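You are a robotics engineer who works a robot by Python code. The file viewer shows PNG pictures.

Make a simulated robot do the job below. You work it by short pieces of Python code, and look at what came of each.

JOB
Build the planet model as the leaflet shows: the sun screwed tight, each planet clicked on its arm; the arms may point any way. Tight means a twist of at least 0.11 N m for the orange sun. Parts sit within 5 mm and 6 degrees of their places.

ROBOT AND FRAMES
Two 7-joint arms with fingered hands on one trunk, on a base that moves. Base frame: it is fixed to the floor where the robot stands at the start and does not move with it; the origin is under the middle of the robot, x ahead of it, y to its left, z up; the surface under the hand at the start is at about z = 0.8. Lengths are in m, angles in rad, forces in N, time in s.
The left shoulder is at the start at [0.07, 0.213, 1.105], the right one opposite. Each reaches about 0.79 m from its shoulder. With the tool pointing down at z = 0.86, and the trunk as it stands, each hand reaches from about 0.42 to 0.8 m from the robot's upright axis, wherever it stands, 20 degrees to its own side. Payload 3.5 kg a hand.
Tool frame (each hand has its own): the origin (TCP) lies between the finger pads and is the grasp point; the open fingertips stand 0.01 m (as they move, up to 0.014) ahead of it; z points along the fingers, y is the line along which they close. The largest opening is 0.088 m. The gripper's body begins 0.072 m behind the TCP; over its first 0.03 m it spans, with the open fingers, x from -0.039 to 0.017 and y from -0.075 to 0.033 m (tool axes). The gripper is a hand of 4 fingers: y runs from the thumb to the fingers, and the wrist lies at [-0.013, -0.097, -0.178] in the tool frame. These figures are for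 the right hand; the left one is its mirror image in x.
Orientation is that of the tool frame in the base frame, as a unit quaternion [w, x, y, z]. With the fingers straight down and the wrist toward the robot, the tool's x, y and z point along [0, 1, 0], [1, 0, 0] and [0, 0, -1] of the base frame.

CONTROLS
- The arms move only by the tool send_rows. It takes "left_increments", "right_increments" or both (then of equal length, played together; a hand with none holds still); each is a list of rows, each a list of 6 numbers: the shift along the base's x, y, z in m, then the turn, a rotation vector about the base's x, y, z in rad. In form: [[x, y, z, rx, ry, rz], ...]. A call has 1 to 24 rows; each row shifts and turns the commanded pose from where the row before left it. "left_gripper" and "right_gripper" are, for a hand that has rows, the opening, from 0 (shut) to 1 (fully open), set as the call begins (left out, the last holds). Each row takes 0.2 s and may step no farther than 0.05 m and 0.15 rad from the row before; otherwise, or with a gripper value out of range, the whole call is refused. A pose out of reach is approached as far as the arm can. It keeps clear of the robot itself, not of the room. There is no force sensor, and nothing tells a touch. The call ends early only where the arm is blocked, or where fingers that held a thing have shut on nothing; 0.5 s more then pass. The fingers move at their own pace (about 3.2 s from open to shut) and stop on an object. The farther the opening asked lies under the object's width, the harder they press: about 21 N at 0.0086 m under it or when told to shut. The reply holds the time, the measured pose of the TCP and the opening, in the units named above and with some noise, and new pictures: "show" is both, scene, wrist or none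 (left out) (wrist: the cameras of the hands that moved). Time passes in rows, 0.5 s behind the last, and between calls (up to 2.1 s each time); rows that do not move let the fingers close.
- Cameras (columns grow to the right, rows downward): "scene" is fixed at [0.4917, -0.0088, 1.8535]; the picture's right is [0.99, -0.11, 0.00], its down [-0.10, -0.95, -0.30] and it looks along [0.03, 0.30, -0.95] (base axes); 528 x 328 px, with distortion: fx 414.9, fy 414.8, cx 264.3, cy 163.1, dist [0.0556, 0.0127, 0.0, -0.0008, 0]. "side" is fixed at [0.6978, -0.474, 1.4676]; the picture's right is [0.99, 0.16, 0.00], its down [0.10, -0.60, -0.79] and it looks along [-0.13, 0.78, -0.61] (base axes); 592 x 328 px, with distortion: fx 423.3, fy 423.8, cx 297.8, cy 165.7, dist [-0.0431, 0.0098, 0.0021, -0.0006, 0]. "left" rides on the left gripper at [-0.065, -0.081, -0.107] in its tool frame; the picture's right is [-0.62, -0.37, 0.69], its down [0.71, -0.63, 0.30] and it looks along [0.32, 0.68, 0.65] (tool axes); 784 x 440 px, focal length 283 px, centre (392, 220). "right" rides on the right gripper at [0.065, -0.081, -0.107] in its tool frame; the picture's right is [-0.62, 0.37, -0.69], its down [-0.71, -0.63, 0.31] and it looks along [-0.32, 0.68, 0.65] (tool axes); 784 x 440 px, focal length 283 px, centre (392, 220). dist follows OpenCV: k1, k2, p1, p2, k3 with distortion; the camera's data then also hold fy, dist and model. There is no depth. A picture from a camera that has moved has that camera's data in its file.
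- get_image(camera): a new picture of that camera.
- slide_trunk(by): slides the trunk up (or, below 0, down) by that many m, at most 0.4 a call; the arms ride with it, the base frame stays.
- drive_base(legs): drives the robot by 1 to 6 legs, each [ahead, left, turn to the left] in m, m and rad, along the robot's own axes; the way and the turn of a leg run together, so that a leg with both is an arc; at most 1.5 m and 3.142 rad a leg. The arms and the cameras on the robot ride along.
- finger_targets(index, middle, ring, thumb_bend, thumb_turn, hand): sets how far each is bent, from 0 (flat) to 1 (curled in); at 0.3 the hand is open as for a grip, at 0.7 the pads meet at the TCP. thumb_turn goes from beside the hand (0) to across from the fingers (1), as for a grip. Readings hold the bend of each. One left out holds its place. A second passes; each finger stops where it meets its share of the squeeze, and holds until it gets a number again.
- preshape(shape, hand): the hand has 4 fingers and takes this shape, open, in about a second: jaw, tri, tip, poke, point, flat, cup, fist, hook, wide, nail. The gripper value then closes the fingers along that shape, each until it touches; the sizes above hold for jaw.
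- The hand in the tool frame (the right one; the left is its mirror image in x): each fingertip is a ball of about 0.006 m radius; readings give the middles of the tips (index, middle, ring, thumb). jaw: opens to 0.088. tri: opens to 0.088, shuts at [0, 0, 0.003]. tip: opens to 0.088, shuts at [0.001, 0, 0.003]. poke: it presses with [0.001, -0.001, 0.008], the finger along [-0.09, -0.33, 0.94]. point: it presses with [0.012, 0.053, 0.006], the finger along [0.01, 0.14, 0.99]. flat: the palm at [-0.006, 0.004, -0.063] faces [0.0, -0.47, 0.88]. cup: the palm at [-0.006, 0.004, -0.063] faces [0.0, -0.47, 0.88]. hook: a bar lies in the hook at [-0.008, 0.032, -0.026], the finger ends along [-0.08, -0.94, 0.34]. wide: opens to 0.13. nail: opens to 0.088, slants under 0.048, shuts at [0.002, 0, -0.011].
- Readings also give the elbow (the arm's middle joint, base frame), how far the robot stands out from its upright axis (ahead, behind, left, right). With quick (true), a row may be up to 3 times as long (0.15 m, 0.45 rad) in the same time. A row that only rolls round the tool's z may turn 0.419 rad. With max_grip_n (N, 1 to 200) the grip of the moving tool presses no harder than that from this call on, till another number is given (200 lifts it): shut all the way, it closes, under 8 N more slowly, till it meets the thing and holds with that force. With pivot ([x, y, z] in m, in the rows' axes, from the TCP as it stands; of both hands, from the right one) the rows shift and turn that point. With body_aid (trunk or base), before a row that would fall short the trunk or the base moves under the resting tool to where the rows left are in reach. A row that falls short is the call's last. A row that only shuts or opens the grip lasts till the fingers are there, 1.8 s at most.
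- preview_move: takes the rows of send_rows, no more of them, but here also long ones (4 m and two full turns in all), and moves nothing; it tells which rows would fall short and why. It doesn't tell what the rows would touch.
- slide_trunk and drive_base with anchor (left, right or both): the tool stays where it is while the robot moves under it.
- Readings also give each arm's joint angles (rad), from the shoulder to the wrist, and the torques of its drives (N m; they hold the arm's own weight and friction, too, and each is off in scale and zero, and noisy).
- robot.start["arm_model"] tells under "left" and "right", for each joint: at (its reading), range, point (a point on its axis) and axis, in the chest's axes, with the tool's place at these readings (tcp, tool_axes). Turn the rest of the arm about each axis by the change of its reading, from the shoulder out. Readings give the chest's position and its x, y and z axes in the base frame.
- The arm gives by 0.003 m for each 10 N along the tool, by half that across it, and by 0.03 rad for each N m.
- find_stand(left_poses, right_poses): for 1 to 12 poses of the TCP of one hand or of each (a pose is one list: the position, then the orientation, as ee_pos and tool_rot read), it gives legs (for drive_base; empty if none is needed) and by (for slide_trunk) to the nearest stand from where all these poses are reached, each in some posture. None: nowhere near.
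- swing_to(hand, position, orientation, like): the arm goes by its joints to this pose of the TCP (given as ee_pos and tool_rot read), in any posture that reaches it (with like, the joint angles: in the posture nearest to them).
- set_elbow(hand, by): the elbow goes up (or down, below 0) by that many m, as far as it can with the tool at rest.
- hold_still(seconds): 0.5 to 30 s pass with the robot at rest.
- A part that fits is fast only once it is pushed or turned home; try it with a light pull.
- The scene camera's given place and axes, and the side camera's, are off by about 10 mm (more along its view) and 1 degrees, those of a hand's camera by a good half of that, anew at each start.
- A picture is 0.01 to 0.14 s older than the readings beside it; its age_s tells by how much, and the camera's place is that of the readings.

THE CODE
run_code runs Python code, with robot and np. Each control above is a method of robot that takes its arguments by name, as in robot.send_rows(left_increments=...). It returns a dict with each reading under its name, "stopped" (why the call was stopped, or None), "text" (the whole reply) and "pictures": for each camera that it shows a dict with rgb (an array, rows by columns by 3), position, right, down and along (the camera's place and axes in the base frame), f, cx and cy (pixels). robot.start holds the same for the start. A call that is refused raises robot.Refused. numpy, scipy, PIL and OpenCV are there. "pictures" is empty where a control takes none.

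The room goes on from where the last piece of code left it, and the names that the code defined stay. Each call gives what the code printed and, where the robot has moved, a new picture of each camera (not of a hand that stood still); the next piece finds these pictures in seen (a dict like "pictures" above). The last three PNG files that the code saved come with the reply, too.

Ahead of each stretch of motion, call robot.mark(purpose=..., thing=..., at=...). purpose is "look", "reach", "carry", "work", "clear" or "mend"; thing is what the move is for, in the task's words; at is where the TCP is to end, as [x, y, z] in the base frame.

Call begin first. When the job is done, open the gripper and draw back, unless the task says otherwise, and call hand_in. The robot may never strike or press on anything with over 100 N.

Request:
begin()

```text
The code runs in /workdir/runs/start0.
t: 0.0
left_ee_pos: [0.3915, 0.4041, 1.0806]
left_tool_rot: [-0.001, 0.707, 0.707, 0.0]
left_opening: 0.0875
left_shape: jaw
left_bend: [0.3, 0.3, 0.3, 0.3, 0.97]
left_fingertips: [[-0.0052, 0.0489, 0.0015], [0.0088, 0.0496, 0.0035], [0.0232, 0.0504, 0.0007], [0.0008, -0.05, 0.0011]]
left_joint angles: [2.82, -0.112, -1.169, 2.084, -0.997, -0.37, -0.387]
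left_joint torques: [6.61, -3.93, -1.86, -3.82, -0.3, 0.37, 0.02]
left_elbow: [0.1754, 0.208, 1.3839]
right_ee_pos: [0.505, 0.0696, 1.1421]
right_tool_rot: [0.0, 0.708, 0.707, -0.002]
right_opening: 0.0878
right_shape: jaw
right_bend: [0.3, 0.3, 0.3, 0.3, 0.97]
right_fingertips: [[0.0054, 0.0494, 0.0024], [-0.0093, 0.05, 0.0022], [-0.0232, 0.05, 0.0006], [-0.0003, -0.0507, 0.0008]]
right_joint angles: [2.641, -0.194, 1.042, 1.281, 1.087, -0.565, -0.066]
right_joint torques: [10.67, 6.69, 1.58, -4.86, -0.18, 0.4, -0.03]
right_elbow: [0.2201, -0.133, 1.3479]
trunk travel left (down, up): [-0.669, 0.171]
robot x, y, heading: [-0.0014, -0.004, -0.005]
stands out: [0.568, 0.265, 0.463, 0.274]
chest position: [0.0027, 0.0013, 1.105]
chest axes: [[1.0, 0.0, -0.0024], [0.0, 1.0, -0.0014], [0.0024, 0.0014, 1.0]]
at 0 s; pictures: scene, right, left, side
```

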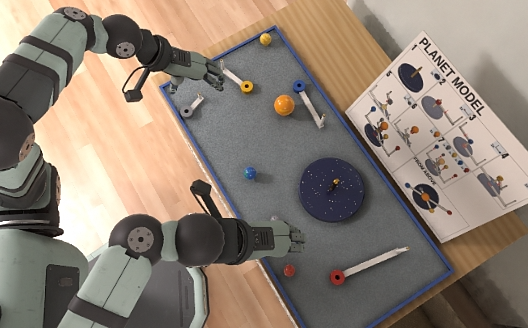

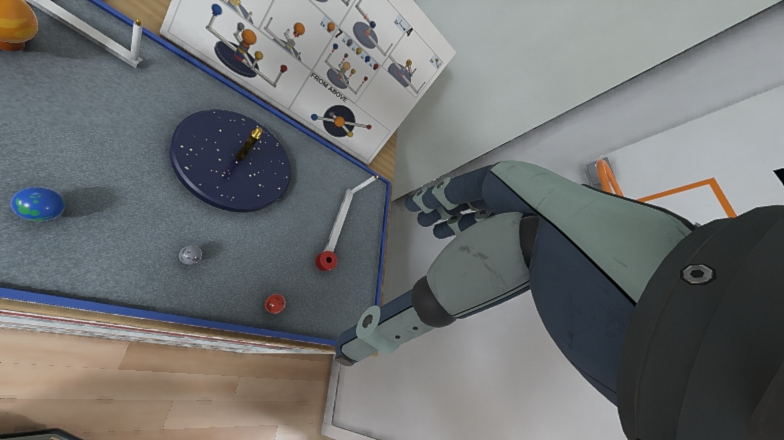

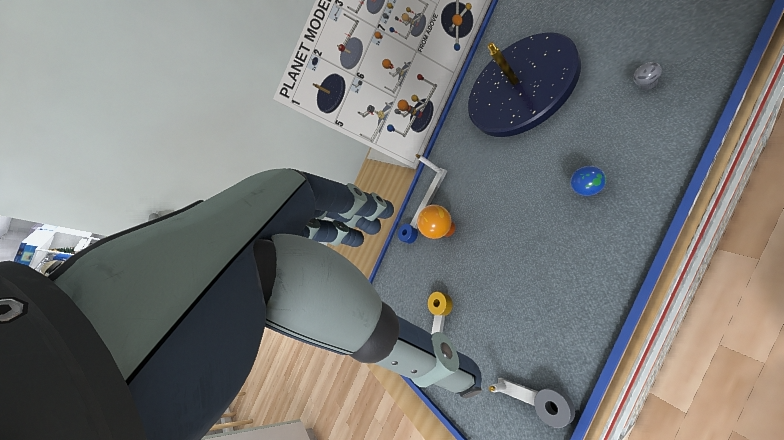

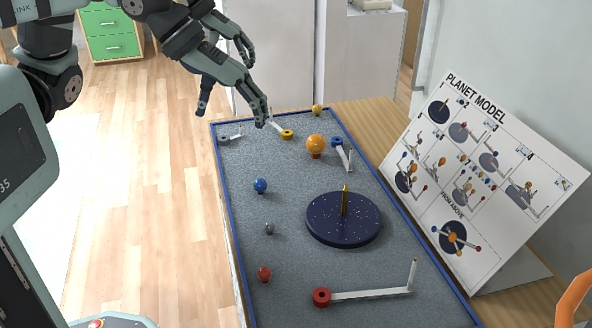

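```python
import numpy as np, cv2
from PIL import Image
print(robot.start.keys())
P=robot.start['pictures']
for k,v in P.items():
    print(k,{a:(b if a!='rgb' else b.shape) for a,b in v.items()})
def crop(pic,x0,y0,x1,y1,s,name):
    im=pic['rgb'] if isinstance(pic,dict) else pic
    c=cv2.resize(np.ascontiguousarray(im[y0:y1,x0:x1]),None,fx=s,fy=s,interpolation=cv2.INTER_CUBIC)
    Image.fromarray(c).save(name)
crop(P['side'],370,60,592,300,5,'a.png')
crop(P['scene'],340,20,528,250,5,'b.png')
crop(P['right'],150,0,470,180,4,'c.png')
print(robot.start['arm_model'])
```

```text
dict_keys(['stopped', 'text', 't', 'left_ee_pos', 'left_tool_rot', 'left_opening', 'left_shape', 'left_bend', 'left_fingertips', 'left_joint angles', 'left_joint torques', 'left_elbow', 'right_ee_pos', 'right_tool_rot', 'right_opening', 'right_shape', 'right_bend', 'right_fingertips', 'right_joint angles', 'right_joint torques', 'right_elbow', 'trunk travel left (down, up)', 'robot x, y, heading', 'stands out', 'chest position', 'chest axes', 'pictures', 'arm_model'])
scene {'position': array([ 0.4917, -0.0088,  1.8535]), 'right': array([ 0.9944, -0.1055,  0.    ]), 'down': array([-0.1007, -0.9494, -0.2974]), 'along': array([ 0.0314,  0.2957, -0.9548]), 'f': 414.9, 'cx': 264.3, 'cy': 163.1, 'fy': 414.8, 'dist': array([ 0.0556,  0.0127,  0.    , -0.0008,  0.    ]), 'model': 'radial', 'age_s': 0.046, 'rgb': (328, 528, 3)}
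right {'position': array([0.4232, 0.1366, 1.2505]), 'right': array([ 0.3691, -0.6214,  0.6912]), 'down': array([-0.6313, -0.7134, -0.3042]), 'along': array([ 0.6821, -0.324 , -0.6556]), 'f': 282.8, 'cx': 392.0, 'cy': 220.0, 'age_s': 0.037, 'rgb': (440, 784, 3)}
left {'position': array([0.3102, 0.3381, 1.1858]), 'right': array([-0.3704, -0.6196, -0.692 ]), 'down': array([-0.6298,  0.7151, -0.3031]), 'along': array([ 0.6827,  0.3235, -0.6551]), 'f': 282.8, 'cx': 392.0, 'cy': 220.0, 'age_s': 0.03, 'rgb': (440, 784, 3)}
side {'position': array([ 0.6978, -0.474 ,  1.4676]), 'right': array([0.9864, 0.1645, 0.    ]), 'down': array([ 0.0999, -0.5991, -0.7944]), 'along': array([-0.1307,  0.7836, -0.6074]), 'f': 423.3, 'cx': 297.8, 'cy': 165.7, 'fy': 423.8, 'dist': array([-0.0431,  0.0098,  0.0021, -0.0006,  0.    ]), 'model': 'radial', 'age_s': 0.065, 'rgb': (328, 592, 3)}
{'left': {'at': [2.82115, -0.11222, -1.16885, 2.08357, -0.99641, -0.37001, -0.38676], 'range': [[-1.15192, 2.96706], [-0.40143, 2.56563], [-2.56563, 2.56563], [0.03491, 2.51327], [-1.46608, 1.46608], [-2.00713, 2.00713], [-3.00197, 3.00197]], 'point': [[0.0673, 0.1439, 0.0005], [0.0673, 0.2114, 0.0006], [0.0948, 0.2013, 0.0842], [0.1707, 0.2044, 0.2784], [0.2284, 0.4034, 0.1948], [0.2885, 0.4134, 0.1558], [0.3218, 0.4134, 0.112]], 'axis': [[0.0, -1.0, -0.0014], [-0.9499, -0.0004, 0.3126], [-0.3107, 0.1132, -0.9437], [-0.8605, 0.3883, 0.3299], [0.4688, 0.35, 0.811], [0.3001, -0.9267, 0.2264], [-0.605, -0.0013, 0.7962]], 'slides': [False, False, False, False, False, False, False], 'tcp': [0.3861, 0.4011, -0.0217], 'tool_axes': [[0.0002, 1.0, 0.0019], [1.0, -0.0002, 0.004], [0.004, 0.0019, -1.0]]}, 'right': {'at': [2.63981, -0.19391, 1.04161, 1.28177, 1.08734, -0.56549, -0.06685], 'range': [[-1.15192, 2.96706], [-0.40143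, 2.56563], [-2.56563, 2.56563], [0.03491, 2.51327], [-1.46608, 1.46608], [-2.00713, 2.00713], [-3.00197, 3.00197]], 'point': [[0.0673, -0.1469, 0.0001], [0.0673, -0.2144, 0.0], [0.1089, -0.1975, 0.0763], [0.2165, -0.1334, 0.2431], [0.3334, 0.0571, 0.2425], [0.4011, 0.0545, 0.2173], [0.4344, 0.0546, 0.1735]], 'axis': [[0.0, -1.0, -0.0014], [0.8779, 0.0007, -0.4789], [0.4699, 0.1915, 0.8617], [-0.8044, 0.495, 0.3286], [-0.3468, 0.058, -0.9361], [-0.0533, -0.9977, -0.042], [0.6048, 0.0013, -0.7964]], 'slides': [False, False, False, False, False, False, False], 'tcp': [0.4987, 0.0674, 0.0398], 'tool_axes': [[0.0, 1.0, 0.0016], [1.0, 0.0, 0.0037], [0.0037, 0.0016, -1.0]]}}
at 0 s; pictures: a.png, b.png, c.png
```

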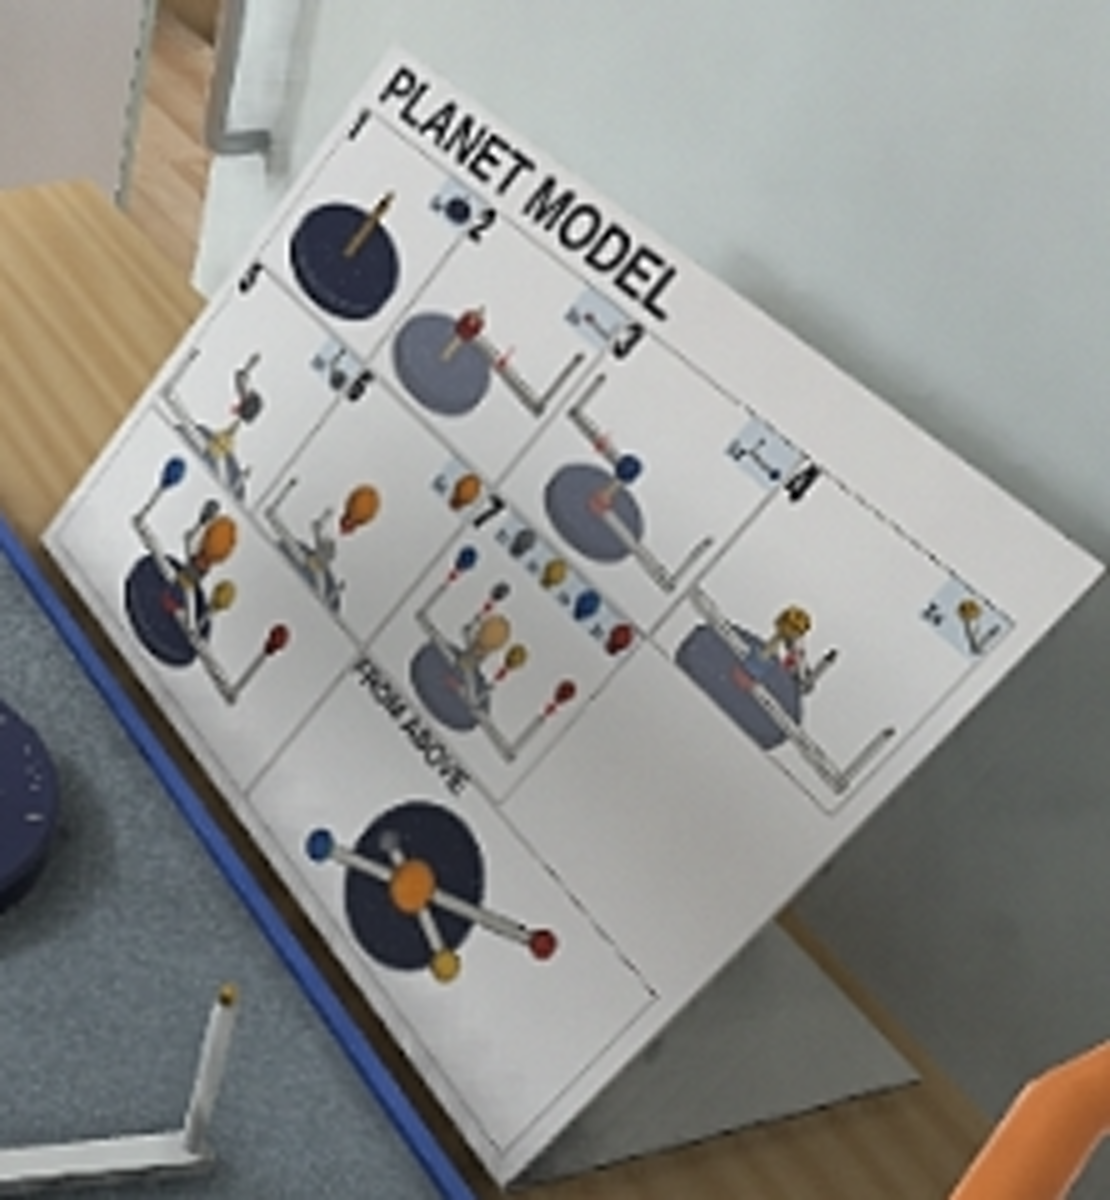

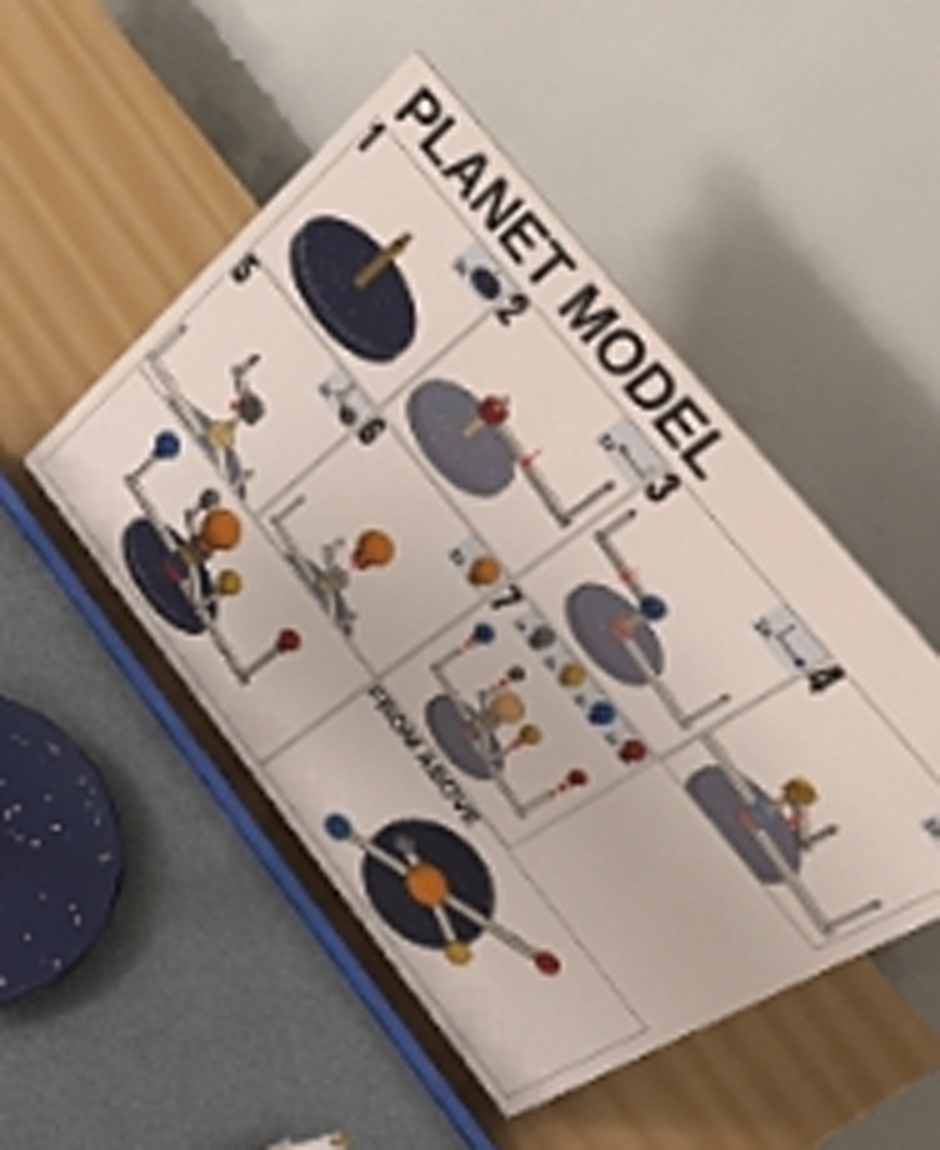

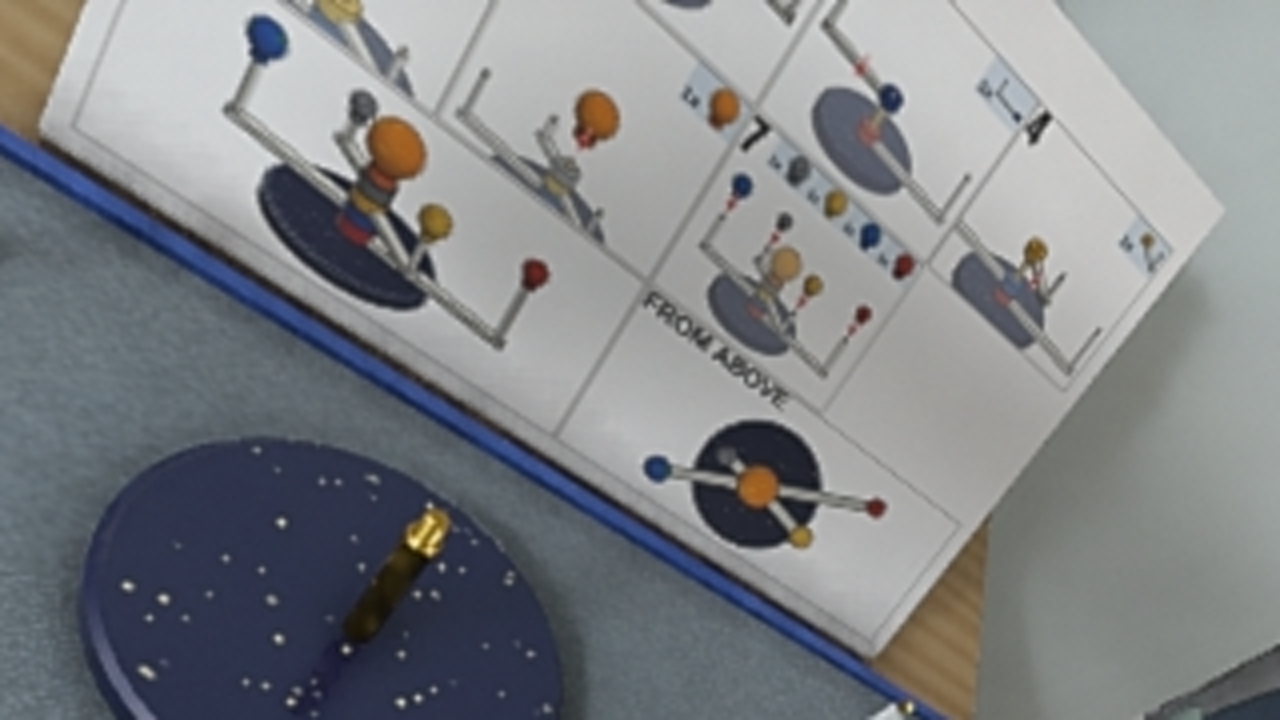

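```python
crop(P['side'],200,90,440,328,5,'a.png')
crop(P['scene'],150,15,430,300,4,'b.png')
crop(P['left'],380,20,700,440,3,'c.png')
```

```text
at 0 s; pictures: a.png, b.png, c.png
```

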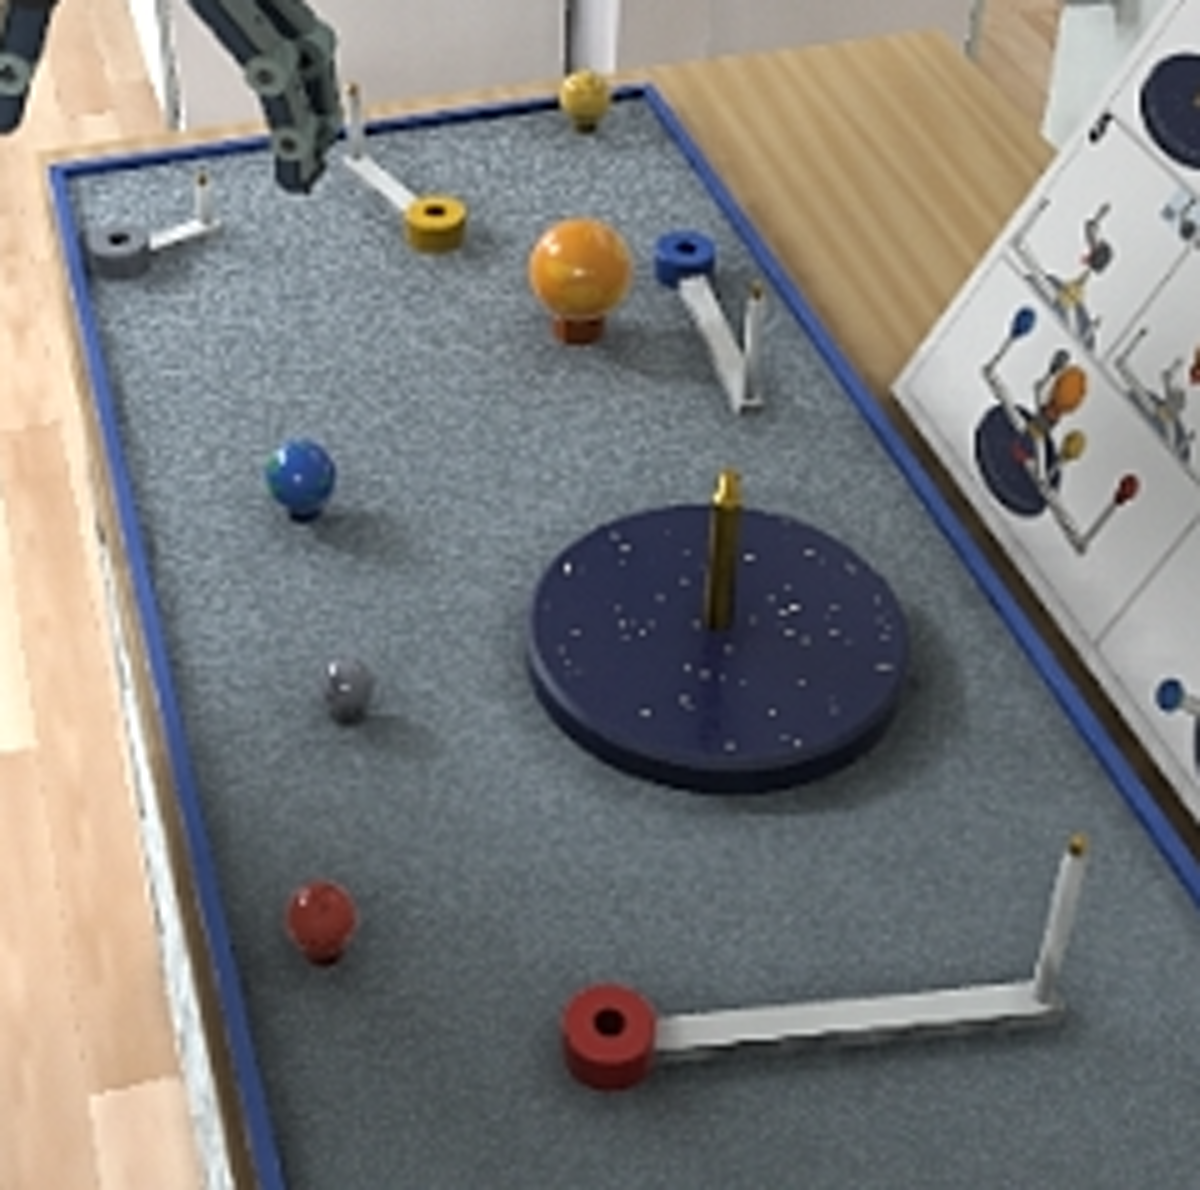

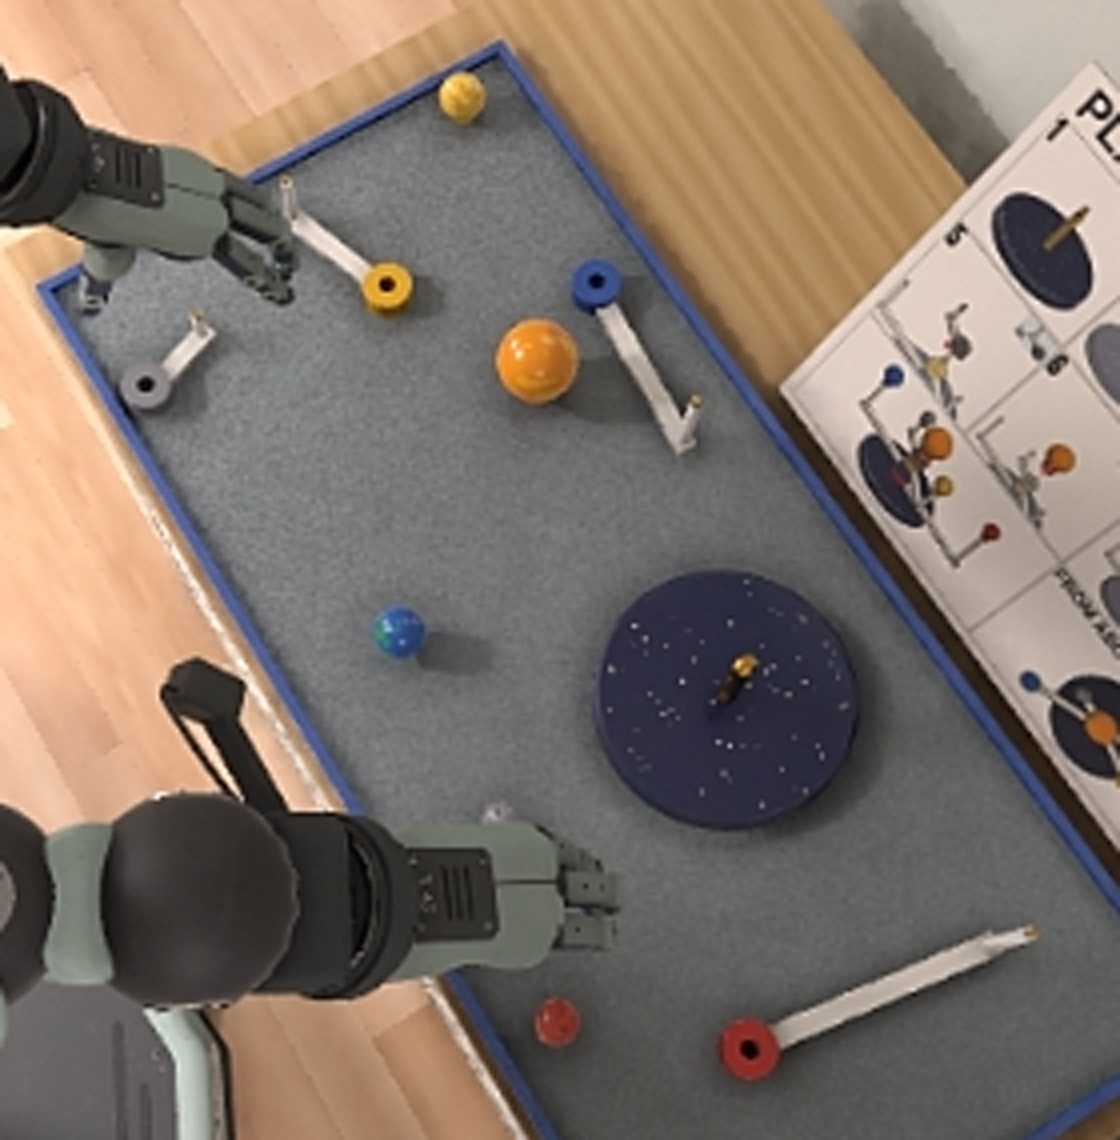

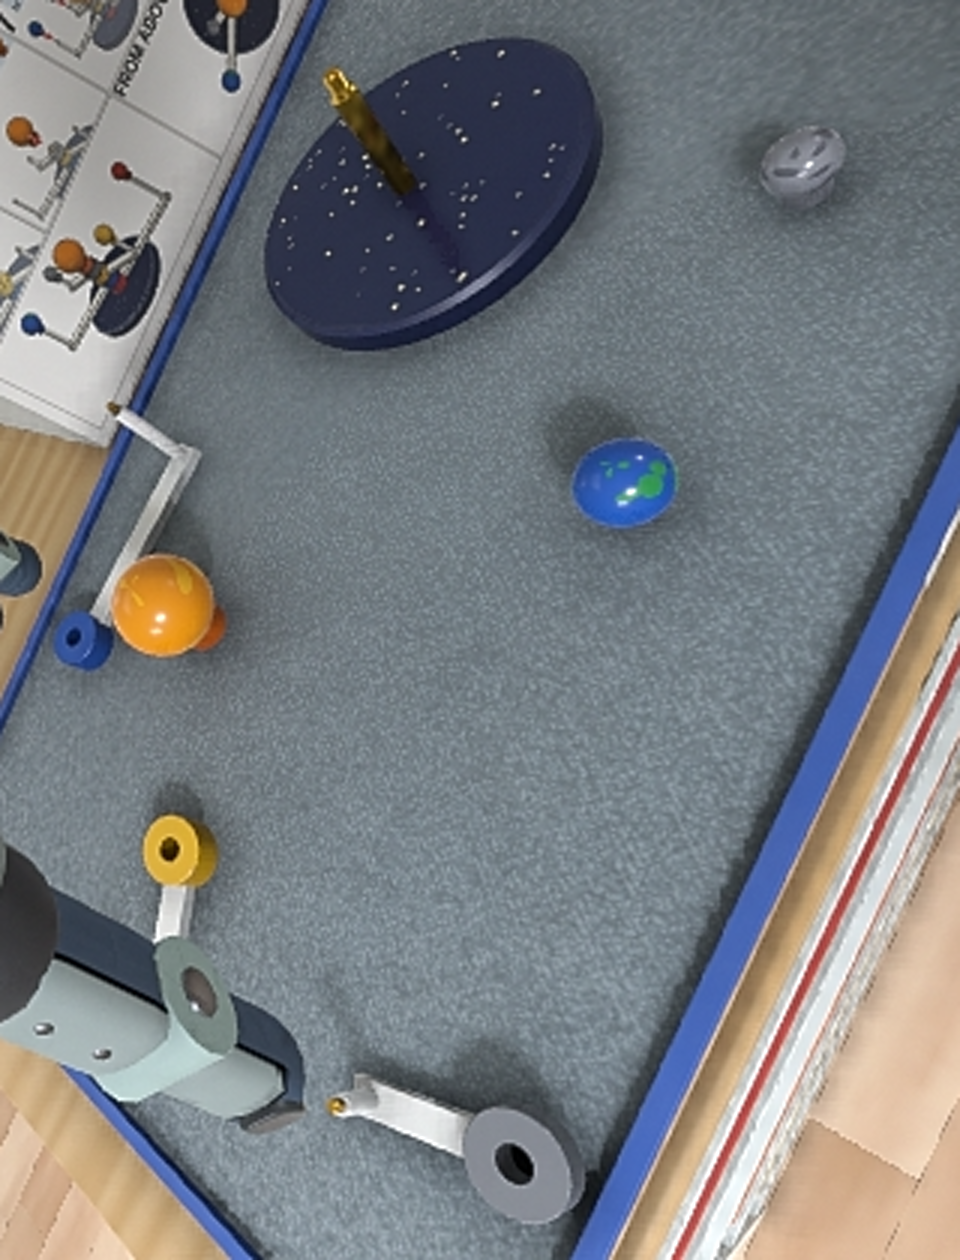

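```python
from PIL import ImageDraw
def gcrop(pic,x0,y0,x1,y1,s,name,step=10,pts=None,gain=1.0):
    im=pic['rgb'] if isinstance(pic,dict) else pic
    H,W=im.shape[:2]
    x0=int(max(0,x0));y0=int(max(0,y0));x1=int(min(W,x1));y1=int(min(H,y1))
    a=np.clip(im[y0:y1,x0:x1].astype(np.float32)*gain,0,255)
    c=cv2.resize(np.ascontiguousarray(a),None,fx=s,fy=s,interpolation=cv2.INTER_CUBIC)
    I=Image.fromarray(np.clip(c,0,255).astype(np.uint8)); d=ImageDraw.Draw(I)
    for x in range((x0//step+1)*step,x1,step):
        d.line([((x-x0)*s,0),((x-x0)*s,8)],fill=(255,255,0)); d.text(((x-x0)*s+2,8),str(x),fill=(255,255,0))
    for y in range((y0//step+1)*step,y1,step):
        d.line([(0,(y-y0)*s),(8,(y-y0)*s)],fill=(255,255,0)); d.text((10,(y-y0)*s-4),str(y),fill=(255,255,0))
    if pts is not None:
        for p in pts:
            X,Y=(p[0]-x0)*s,(p[1]-y0)*s
            d.ellipse([X-1.5,Y-1.5,X+1.5,Y+1.5],fill=(0,255,0))
    if name: I.save(name)
    return I
gcrop(P['right'],0,0,400,340,3,'a.png',20)
gcrop(P['right'],160,100,400,330,5,'b.png',20)
r=robot.get_image(camera='side'); print(r.keys(), r['text'][:300])
```

```text
dict_keys(['stopped', 'text', 'taken', 'pictures']) taken
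at 0 s; pictures: a.png, b.png
```

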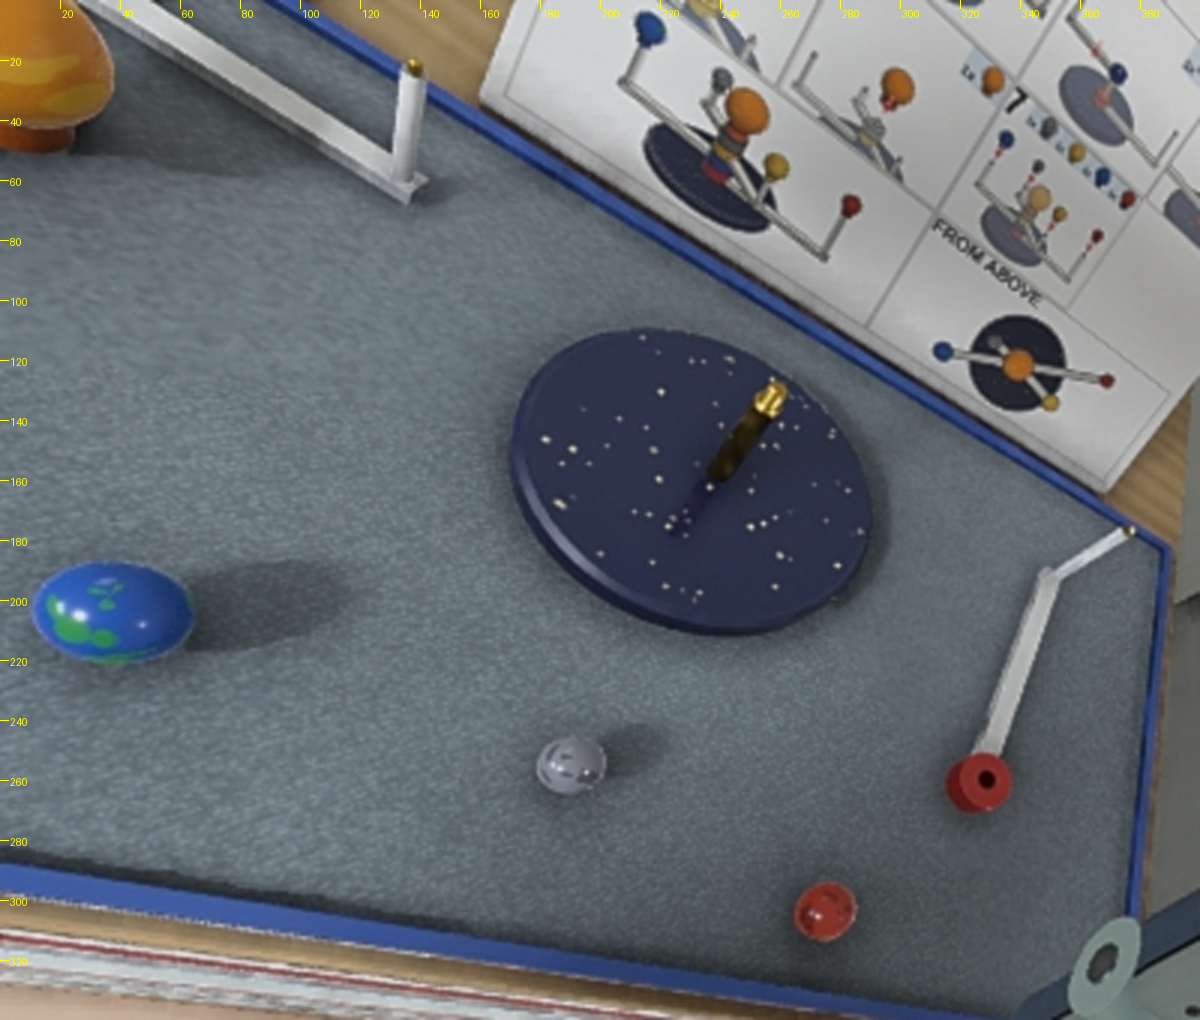

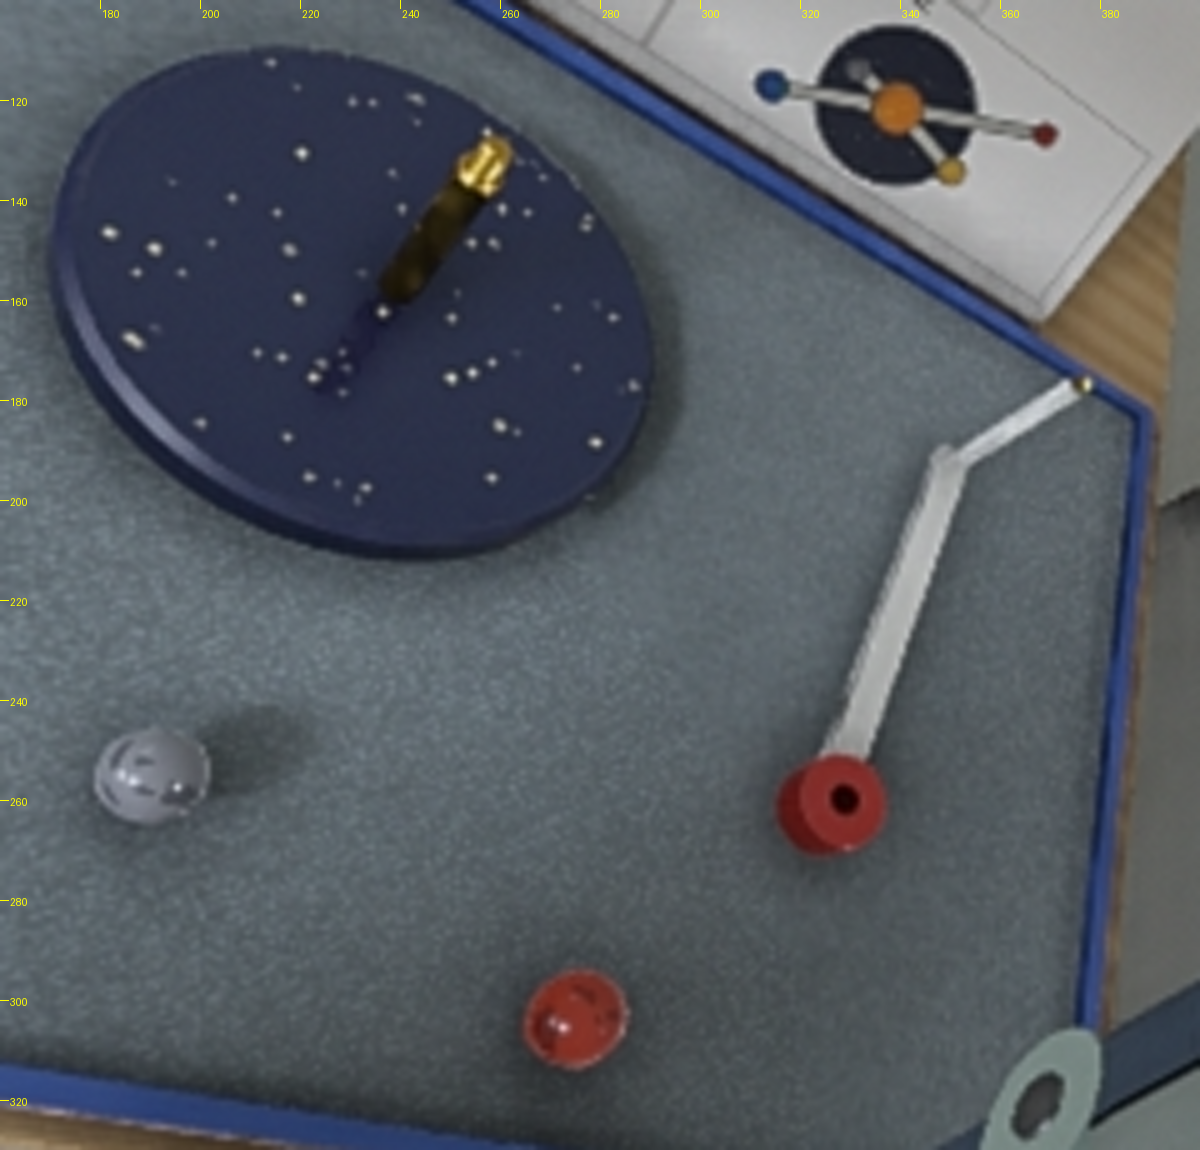

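```python
from scipy.spatial.transform import Rotation as Rot
from scipy.optimize import least_squares
np.set_printoptions(precision=4,suppress=True,linewidth=160)
CAL={k:np.zeros(6) for k in ['scene','side','left','right']}
def campose(pic,cam,cal=None,extra=None):
    c=CAL[cam] if cal is None else cal
    R=np.stack([pic['right'],pic['down'],pic['along']],1)
    U,S,Vt=np.linalg.svd(R); R=U@Vt
    p=np.array(pic['position'])+R@c[:3]
    R=R@Rot.from_rotvec(c[3:]).as_matrix()
    if extra is not None:
        p=p+extra[:3]; R=Rot.from_rotvec(extra[3:]).as_matrix()@R
    return p,R
def proj(pic,cam,X,cal=None,extra=None):
    p,R=campose(pic,cam,cal,extra)
    Y=(np.atleast_2d(X)-p)@R
    x=Y[:,0]/Y[:,2]; y=Y[:,1]/Y[:,2]
    if 'dist' in pic:
        k1,k2,p1,p2,k3=pic['dist']; r2=x*x+y*y; g=1+k1*r2+k2*r2**2+k3*r2**3
        x,y=x*g+2*p1*x*y+p2*(r2+2*x*x), y*g+p1*(r2+2*y*y)+2*p2*x*y
    o=np.stack([pic['cx']+pic['f']*x,pic['cy']+pic.get('fy',pic['f'])*y],1)
    return o[0] if np.ndim(X)==1 else o
def ray(pic,cam,uv,cal=None,extra=None):
    p,R=campose(pic,cam,cal,extra)
    K=np.array([[pic['f'],0,pic['cx']],[0,pic.get('fy',pic['f']),pic['cy']],[0,0,1.]])
    n=cv2.undistortPoints(np.array(uv,float).reshape(-1,1,2),K,np.array(pic.get('dist',np.zeros(5)),float)).reshape(-1,2)
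    d=np.c_[n,np.ones(len(n))]@R.T; d/=np.linalg.norm(d,axis=1)[:,None]
    return p,(d[0] if np.ndim(uv)==1 else d)
def onz(pic,cam,uv,z,**k):
    p,d=ray(pic,cam,uv,**k)
    return p+d*((z-p[2])/d[...,2])[...,None] if d.ndim>1 else p+d*(z-p[2])/d[2]
PICS={'scene0':('scene',P['scene']),'side0':('side',P['side']),'left0':('left',P['left']),'right0':('right',P['right'])}
OBS={
'side0':dict(rh=(321.8,294.4),bh=(337.2,139.4),yh=(287,132.2),gh=(223.6,137.8),post=(345.8,184.8),sun=(316.2,143.6),bp=(260.2,185),gp=(269.6,226.4),rp=(264.2,273),yp=(317,109.4),rpin=(415.4,259),bpin=(351.4,148.2),ypin=(270.6,108),gpin=(240.4,126),c1=(210,123.2),c2=(330,107),TL=(449.4,69),BL=(378.4,168),BR=(471,297.6),TR=(591,173.6)),
'scene0':dict(rh=(337.25,277),bh=(299.25,85.25),yh=(246.75,86.25),gh=(186.5,111),post=(336.2,180.8),sun=(284.25,105.25),bp=(250,173),rp=(289.25,270.25),yp=(265.5,39.25),rpin=(408.25,248),bpin=(324,115.75),ypin=(221.5,60.75),gpin=(199.25,94.25),c1=(159.5,86.75),c2=(275,25.25),TL=(423,30.4),BL=(345.2,112),BR=(441.6,243.2)),
'left0':dict(bh=(404.3,232.3),yh=(436.7,303),gh=(551.3,407.3),post=(491,45.3),sun=(434.3,221.7),bp=(588.0,181),gp=(647.4,74.2),bpin=(417.7,156),gpin=(492.3,388.3),BL=(415.3,168.7),TL=(274,99)),
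'right0':dict(rh=(329,259.8),post=(258.8,129.6),bp=(38.5,203.8),gp=(190.6,255),rp=(275.2,303.6),rpin=(376.4,176.8),bpin=(138,22.7),BL=(160,33.75),BR=(368.25,164.25),TR=(456.5,52.5)),
}
def tri(name,keys=None):
    A=np.zeros((3,3));b=np.zeros(3)
    for k,o in OBS.items():
        if name in o and (keys is None or k in keys):
            p,d=ray(PICS[k][1],PICS[k][0],o[name]); M=np.eye(3)-np.outer(d,d); A+=M;b+=M@p
    return np.linalg.solve(A,b)
EXTRA={}
def BA(cons=None,verbose=True):
    global PT
    names=sorted({n for o in OBS.values() for n in o if sum(n in q for q in OBS.values())>1})
    cams=list(CAL); hp=[k for k in OBS if PICS[k][0] in('left','right')]
    x0=np.r_[np.concatenate([CAL[c] for c in cams]),np.zeros(6*len(hp)),np.concatenate([tri(n) for n in names])]
    def unpack(x):
        cal={c:x[6*i:6*i+6] for i,c in enumerate(cams)}
        ex={k:x[24+6*i:30+6*i] for i,k in enumerate(hp)}
        o=24+6*len(hp)
        return cal,ex,{n:x[o+3*i:o+3*i+3] for i,n in enumerate(names)}
    def res(x,show=False):
        cal,ex,pt=unpack(x); r=[]
        for c in cams:
            s=np.array([.007,.007,.012,.012,.012,.012]) if c in('scene','side') else np.array([.0035,.0035,.005,.007,.007,.007])
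            r.append(cal[c]/s)
        for k in hp: r.append(ex[k]/np.array([.0005]*3+[.002]*3))
        for k,o in OBS.items():
            ns=[n for n in o if n in pt]
            e=proj(PICS[k][1],PICS[k][0],np.array([pt[n] for n in ns]),cal[PICS[k][0]],ex.get(k))-np.array([o[n] for n in ns])
            if show: print(k,'rms %.2f'%np.sqrt((e**2).mean()),{n:tuple(np.round(v,1)) for n,v in zip(ns,e) if np.abs(v).max()>1})
            r.append(e.ravel()/0.4)
        if cons: r.append(np.array(cons(pt,cal)))
        return np.concatenate(r)
    s=least_squares(res,x0,loss='soft_l1',f_scale=2,x_scale=0.001)
    cal,ex,pt=unpack(s.x); CAL.update(cal); EXTRA.update(ex); PT=pt
    C=np.linalg.inv(s.jac.T@s.jac); sd=unpack(np.sqrt(np.diag(C)))
    if verbose:
        res(s.x,True)
        for c in cams: print(c,cal[c],sd[0][c])
        for n in names:
            if not n.startswith('s_'): print(n,pt[n],sd[2][n])
def cons(pt,cal):
    zs=np.array([pt[n][2] for n in ['rh','bh','yh','gh']])
    return list((zs-zs.mean())/0.0005)+[(pt['c1'][2]-pt['c2'][2])/0.001,(pt['BL'][2]-pt['BR'][2])/0.001,(pt['TL'][2]-pt['TR'][2])/0.001]
BA()
BA(cons)
```

```text
side0 rms 0.10 {}
scene0 rms 0.19 {}
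left0 rms 0.11 {}
right0 rms 0.13 {}
scene [-0.0005 -0.0006 -0.0058 -0.0103  0.0017  0.0102] [0.0045 0.0049 0.0072 0.0052 0.005  0.0046]
side [ 0.0029 -0.0014  0.0006  0.0078 -0.0001  0.0022] [0.0046 0.0048 0.0079 0.0048 0.0046 0.005 ]
left [-0.0039 -0.0029  0.0076 -0.002   0.0003 -0.0092] [0.0033 0.0033 0.004  0.0052 0.005  0.0049]
right [-0.0026  0.0076 -0.0043  0.0018 -0.0037  0.0038] [0.0029 0.0035 0.0035 0.0049 0.0048 0.0047]
BL [0.7637 0.4249 0.8023] [0.006  0.0047 0.0065]
BR [0.9386 0.0478 0.8062] [0.0071 0.0046 0.0061]
TL [0.8984 0.4896 1.0603] [0.0067 0.0049 0.0048]
TR [1.0708 0.1103 1.066 ] [0.0079 0.0043 0.0046]
bh [0.6473 0.5101 0.8239] [0.0053 0.0052 0.0064]
bp [0.4857 0.274  0.8317] [0.0041 0.0037 0.0057]
bpin [0.6896 0.391  0.8802] [0.0052 0.0042 0.0056]
c1 [0.2627 0.5566 0.8107] [0.0047 0.0062 0.0075]
c2 [0.6062 0.7179 0.8074] [0.0056 0.0079 0.0079]
gh [0.3346 0.4684 0.8236] [0.0043 0.0049 0.0069]
gp [0.5356 0.1475 0.8274] [0.0043 0.0037 0.0057]
gpin [0.3737 0.5063 0.8421] [0.0043 0.0053 0.0067]
post [0.6869 0.2116 0.9096] [0.0049 0.0036 0.0051]
rh [ 0.6657 -0.0043  0.8282] [0.0049 0.0043 0.0056]
rp [0.5534 0.0239 0.8304] [0.0043 0.0041 0.0055]
rpin [0.8211 0.0396 0.9016] [0.0059 0.0042 0.0051]
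sun [0.596  0.4458 0.846 ] [0.0049 0.0046 0.006 ]
yh [0.5033 0.524  0.8234] [0.0046 0.0053 0.0065]
yp [0.5714 0.6627 0.8263] [0.0052 0.0071 0.0074]
ypin [0.4431 0.5885 0.8605] [0.0046 0.0062 0.0068]
side0 rms 0.12 {}
scene0 rms 0.19 {}
left0 rms 0.13 {}
right0 rms 0.16 {}
scene [ 0.0006  0.0006 -0.0042 -0.0059 -0.0014  0.011 ] [0.0045 0.0048 0.0072 0.0046 0.0045 0.0045]
side [ 0.0023  0.0029  0.0049  0.0166 -0.001   0.0021] [0.0045 0.0044 0.0077 0.0024 0.0042 0.004 ]
left [-0.0051 -0.0025  0.0058 -0.0034 -0.0037 -0.0049] [0.0034 0.0033 0.0037 0.0051 0.0045 0.0042]
right [-0.0022  0.0067 -0.0052  0.0023 -0.01    0.0069] [0.0029 0.0034 0.0034 0.0045 0.004  0.0043]
BL [0.7605 0.427  0.807 ] [0.0056 0.0046 0.0059]
BR [0.9352 0.0519 0.807 ] [0.0067 0.0042 0.0059]
TL [0.895  0.4897 1.0643] [0.0065 0.0049 0.0043]
TR [1.0677 0.1128 1.0652] [0.0077 0.0042 0.0043]
bh [0.6447 0.5117 0.8292] [0.005  0.0051 0.0056]
bp [0.4841 0.277  0.835 ] [0.0038 0.0034 0.0054]
bpin [0.6871 0.393  0.884 ] [0.0049 0.0041 0.0052]
c1 [0.2618 0.5584 0.8166] [0.0046 0.0059 0.0061]
c2 [0.6037 0.7164 0.8164] [0.0052 0.0075 0.0062]
gh [0.3338 0.4702 0.8292] [0.004  0.0047 0.0056]
gp [0.5339 0.1509 0.8298] [0.0039 0.0033 0.0055]
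gpin [0.3725 0.5076 0.848 ] [0.004  0.0051 0.0057]
post [0.6846 0.2142 0.9119] [0.0046 0.0034 0.0049]
rh [ 0.6635 -0.0003  0.8292] [0.0045 0.0038 0.0055]
rp [0.5516 0.0277 0.8318] [0.0039 0.0036 0.0055]
rpin [0.8184 0.0431 0.9021] [0.0055 0.0038 0.005 ]
sun [0.5938 0.4477 0.8507] [0.0045 0.0045 0.0054]
yh [0.5014 0.5254 0.8292] [0.0043 0.0052 0.0056]
yp [0.5692 0.6626 0.8336] [0.0049 0.007  0.0063]
ypin [0.4417 0.589  0.867 ] [0.0043 0.0061 0.0058]
at 0 s; pictures: none, as the robot has not moved
```

```python
def avg(cam,n=6):
    ps=[robot.get_image(camera=cam)['pictures'][cam] for i in range(n)]
    o=dict(ps[0]); o['rgb']=np.mean([p['rgb'].astype(np.float32) for p in ps],0)
    for k in ['position','right','down','along']: o[k]=np.mean([p[k] for p in ps],0)
    o['sd']=np.std([p['position'] for p in ps],0)
    return o
A0={c:avg(c) for c in CAL}
for c in CAL: print(c,A0[c]['position'],A0[c]['sd'],A0[c]['along'],P[c]['position'],P[c]['along'])
def tile(ims,name,cols=3):
    w=max(i.size[0] for i in ims);h=max(i.size[1] for i in ims)
    rows=(len(ims)+cols-1)//cols
    T=Image.new('RGB',(w*min(cols,len(ims)),h*rows))
    for k,i in enumerate(ims): T.paste(i,((k%cols)*w,(k//cols)*h))
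    T.save(name)
def around(pic,uv,r,s,step=5,pts=None,gain=1.0):
    return gcrop(pic,int(uv[0])-r,int(uv[1])-r,int(uv[0])+r,int(uv[1])+r,s,None,step,pts,gain)
o=OBS['side0']
tile([around(A0['side'],o[n],16,12) for n in ['rh','bh','yh','gh','sun','bp','gp','rp','yp']],'a.png')
tile([around(A0['side'],o[n],16,12) for n in ['rpin','bpin','ypin','gpin','post']]+[around(A0['left'],OBS['left0'][n],16,12) for n in ['post','gpin']]+[around(A0['right'],OBS['right0'][n],16,12) for n in ['post','bpin']],'b.png')
```

```text
scene [ 0.4917 -0.0088  1.8535] [0. 0. 0.] [ 0.0314  0.2957 -0.9548] [ 0.4917 -0.0088  1.8535] [ 0.0314  0.2957 -0.9548]
side [ 0.6978 -0.474   1.4676] [0. 0. 0.] [-0.1307  0.7836 -0.6074] [ 0.6978 -0.474   1.4676] [-0.1307  0.7836 -0.6074]
left [0.3102 0.3381 1.1858] [0. 0. 0.] [ 0.6827  0.3235 -0.6551] [0.3102 0.3381 1.1858] [ 0.6827  0.3235 -0.6551]
right [0.4232 0.1366 1.2505] [0. 0. 0.] [ 0.6821 -0.324  -0.6556] [0.4232 0.1366 1.2505] [ 0.6821 -0.324  -0.6556]
at 0 s; pictures: a.png, b.png
```

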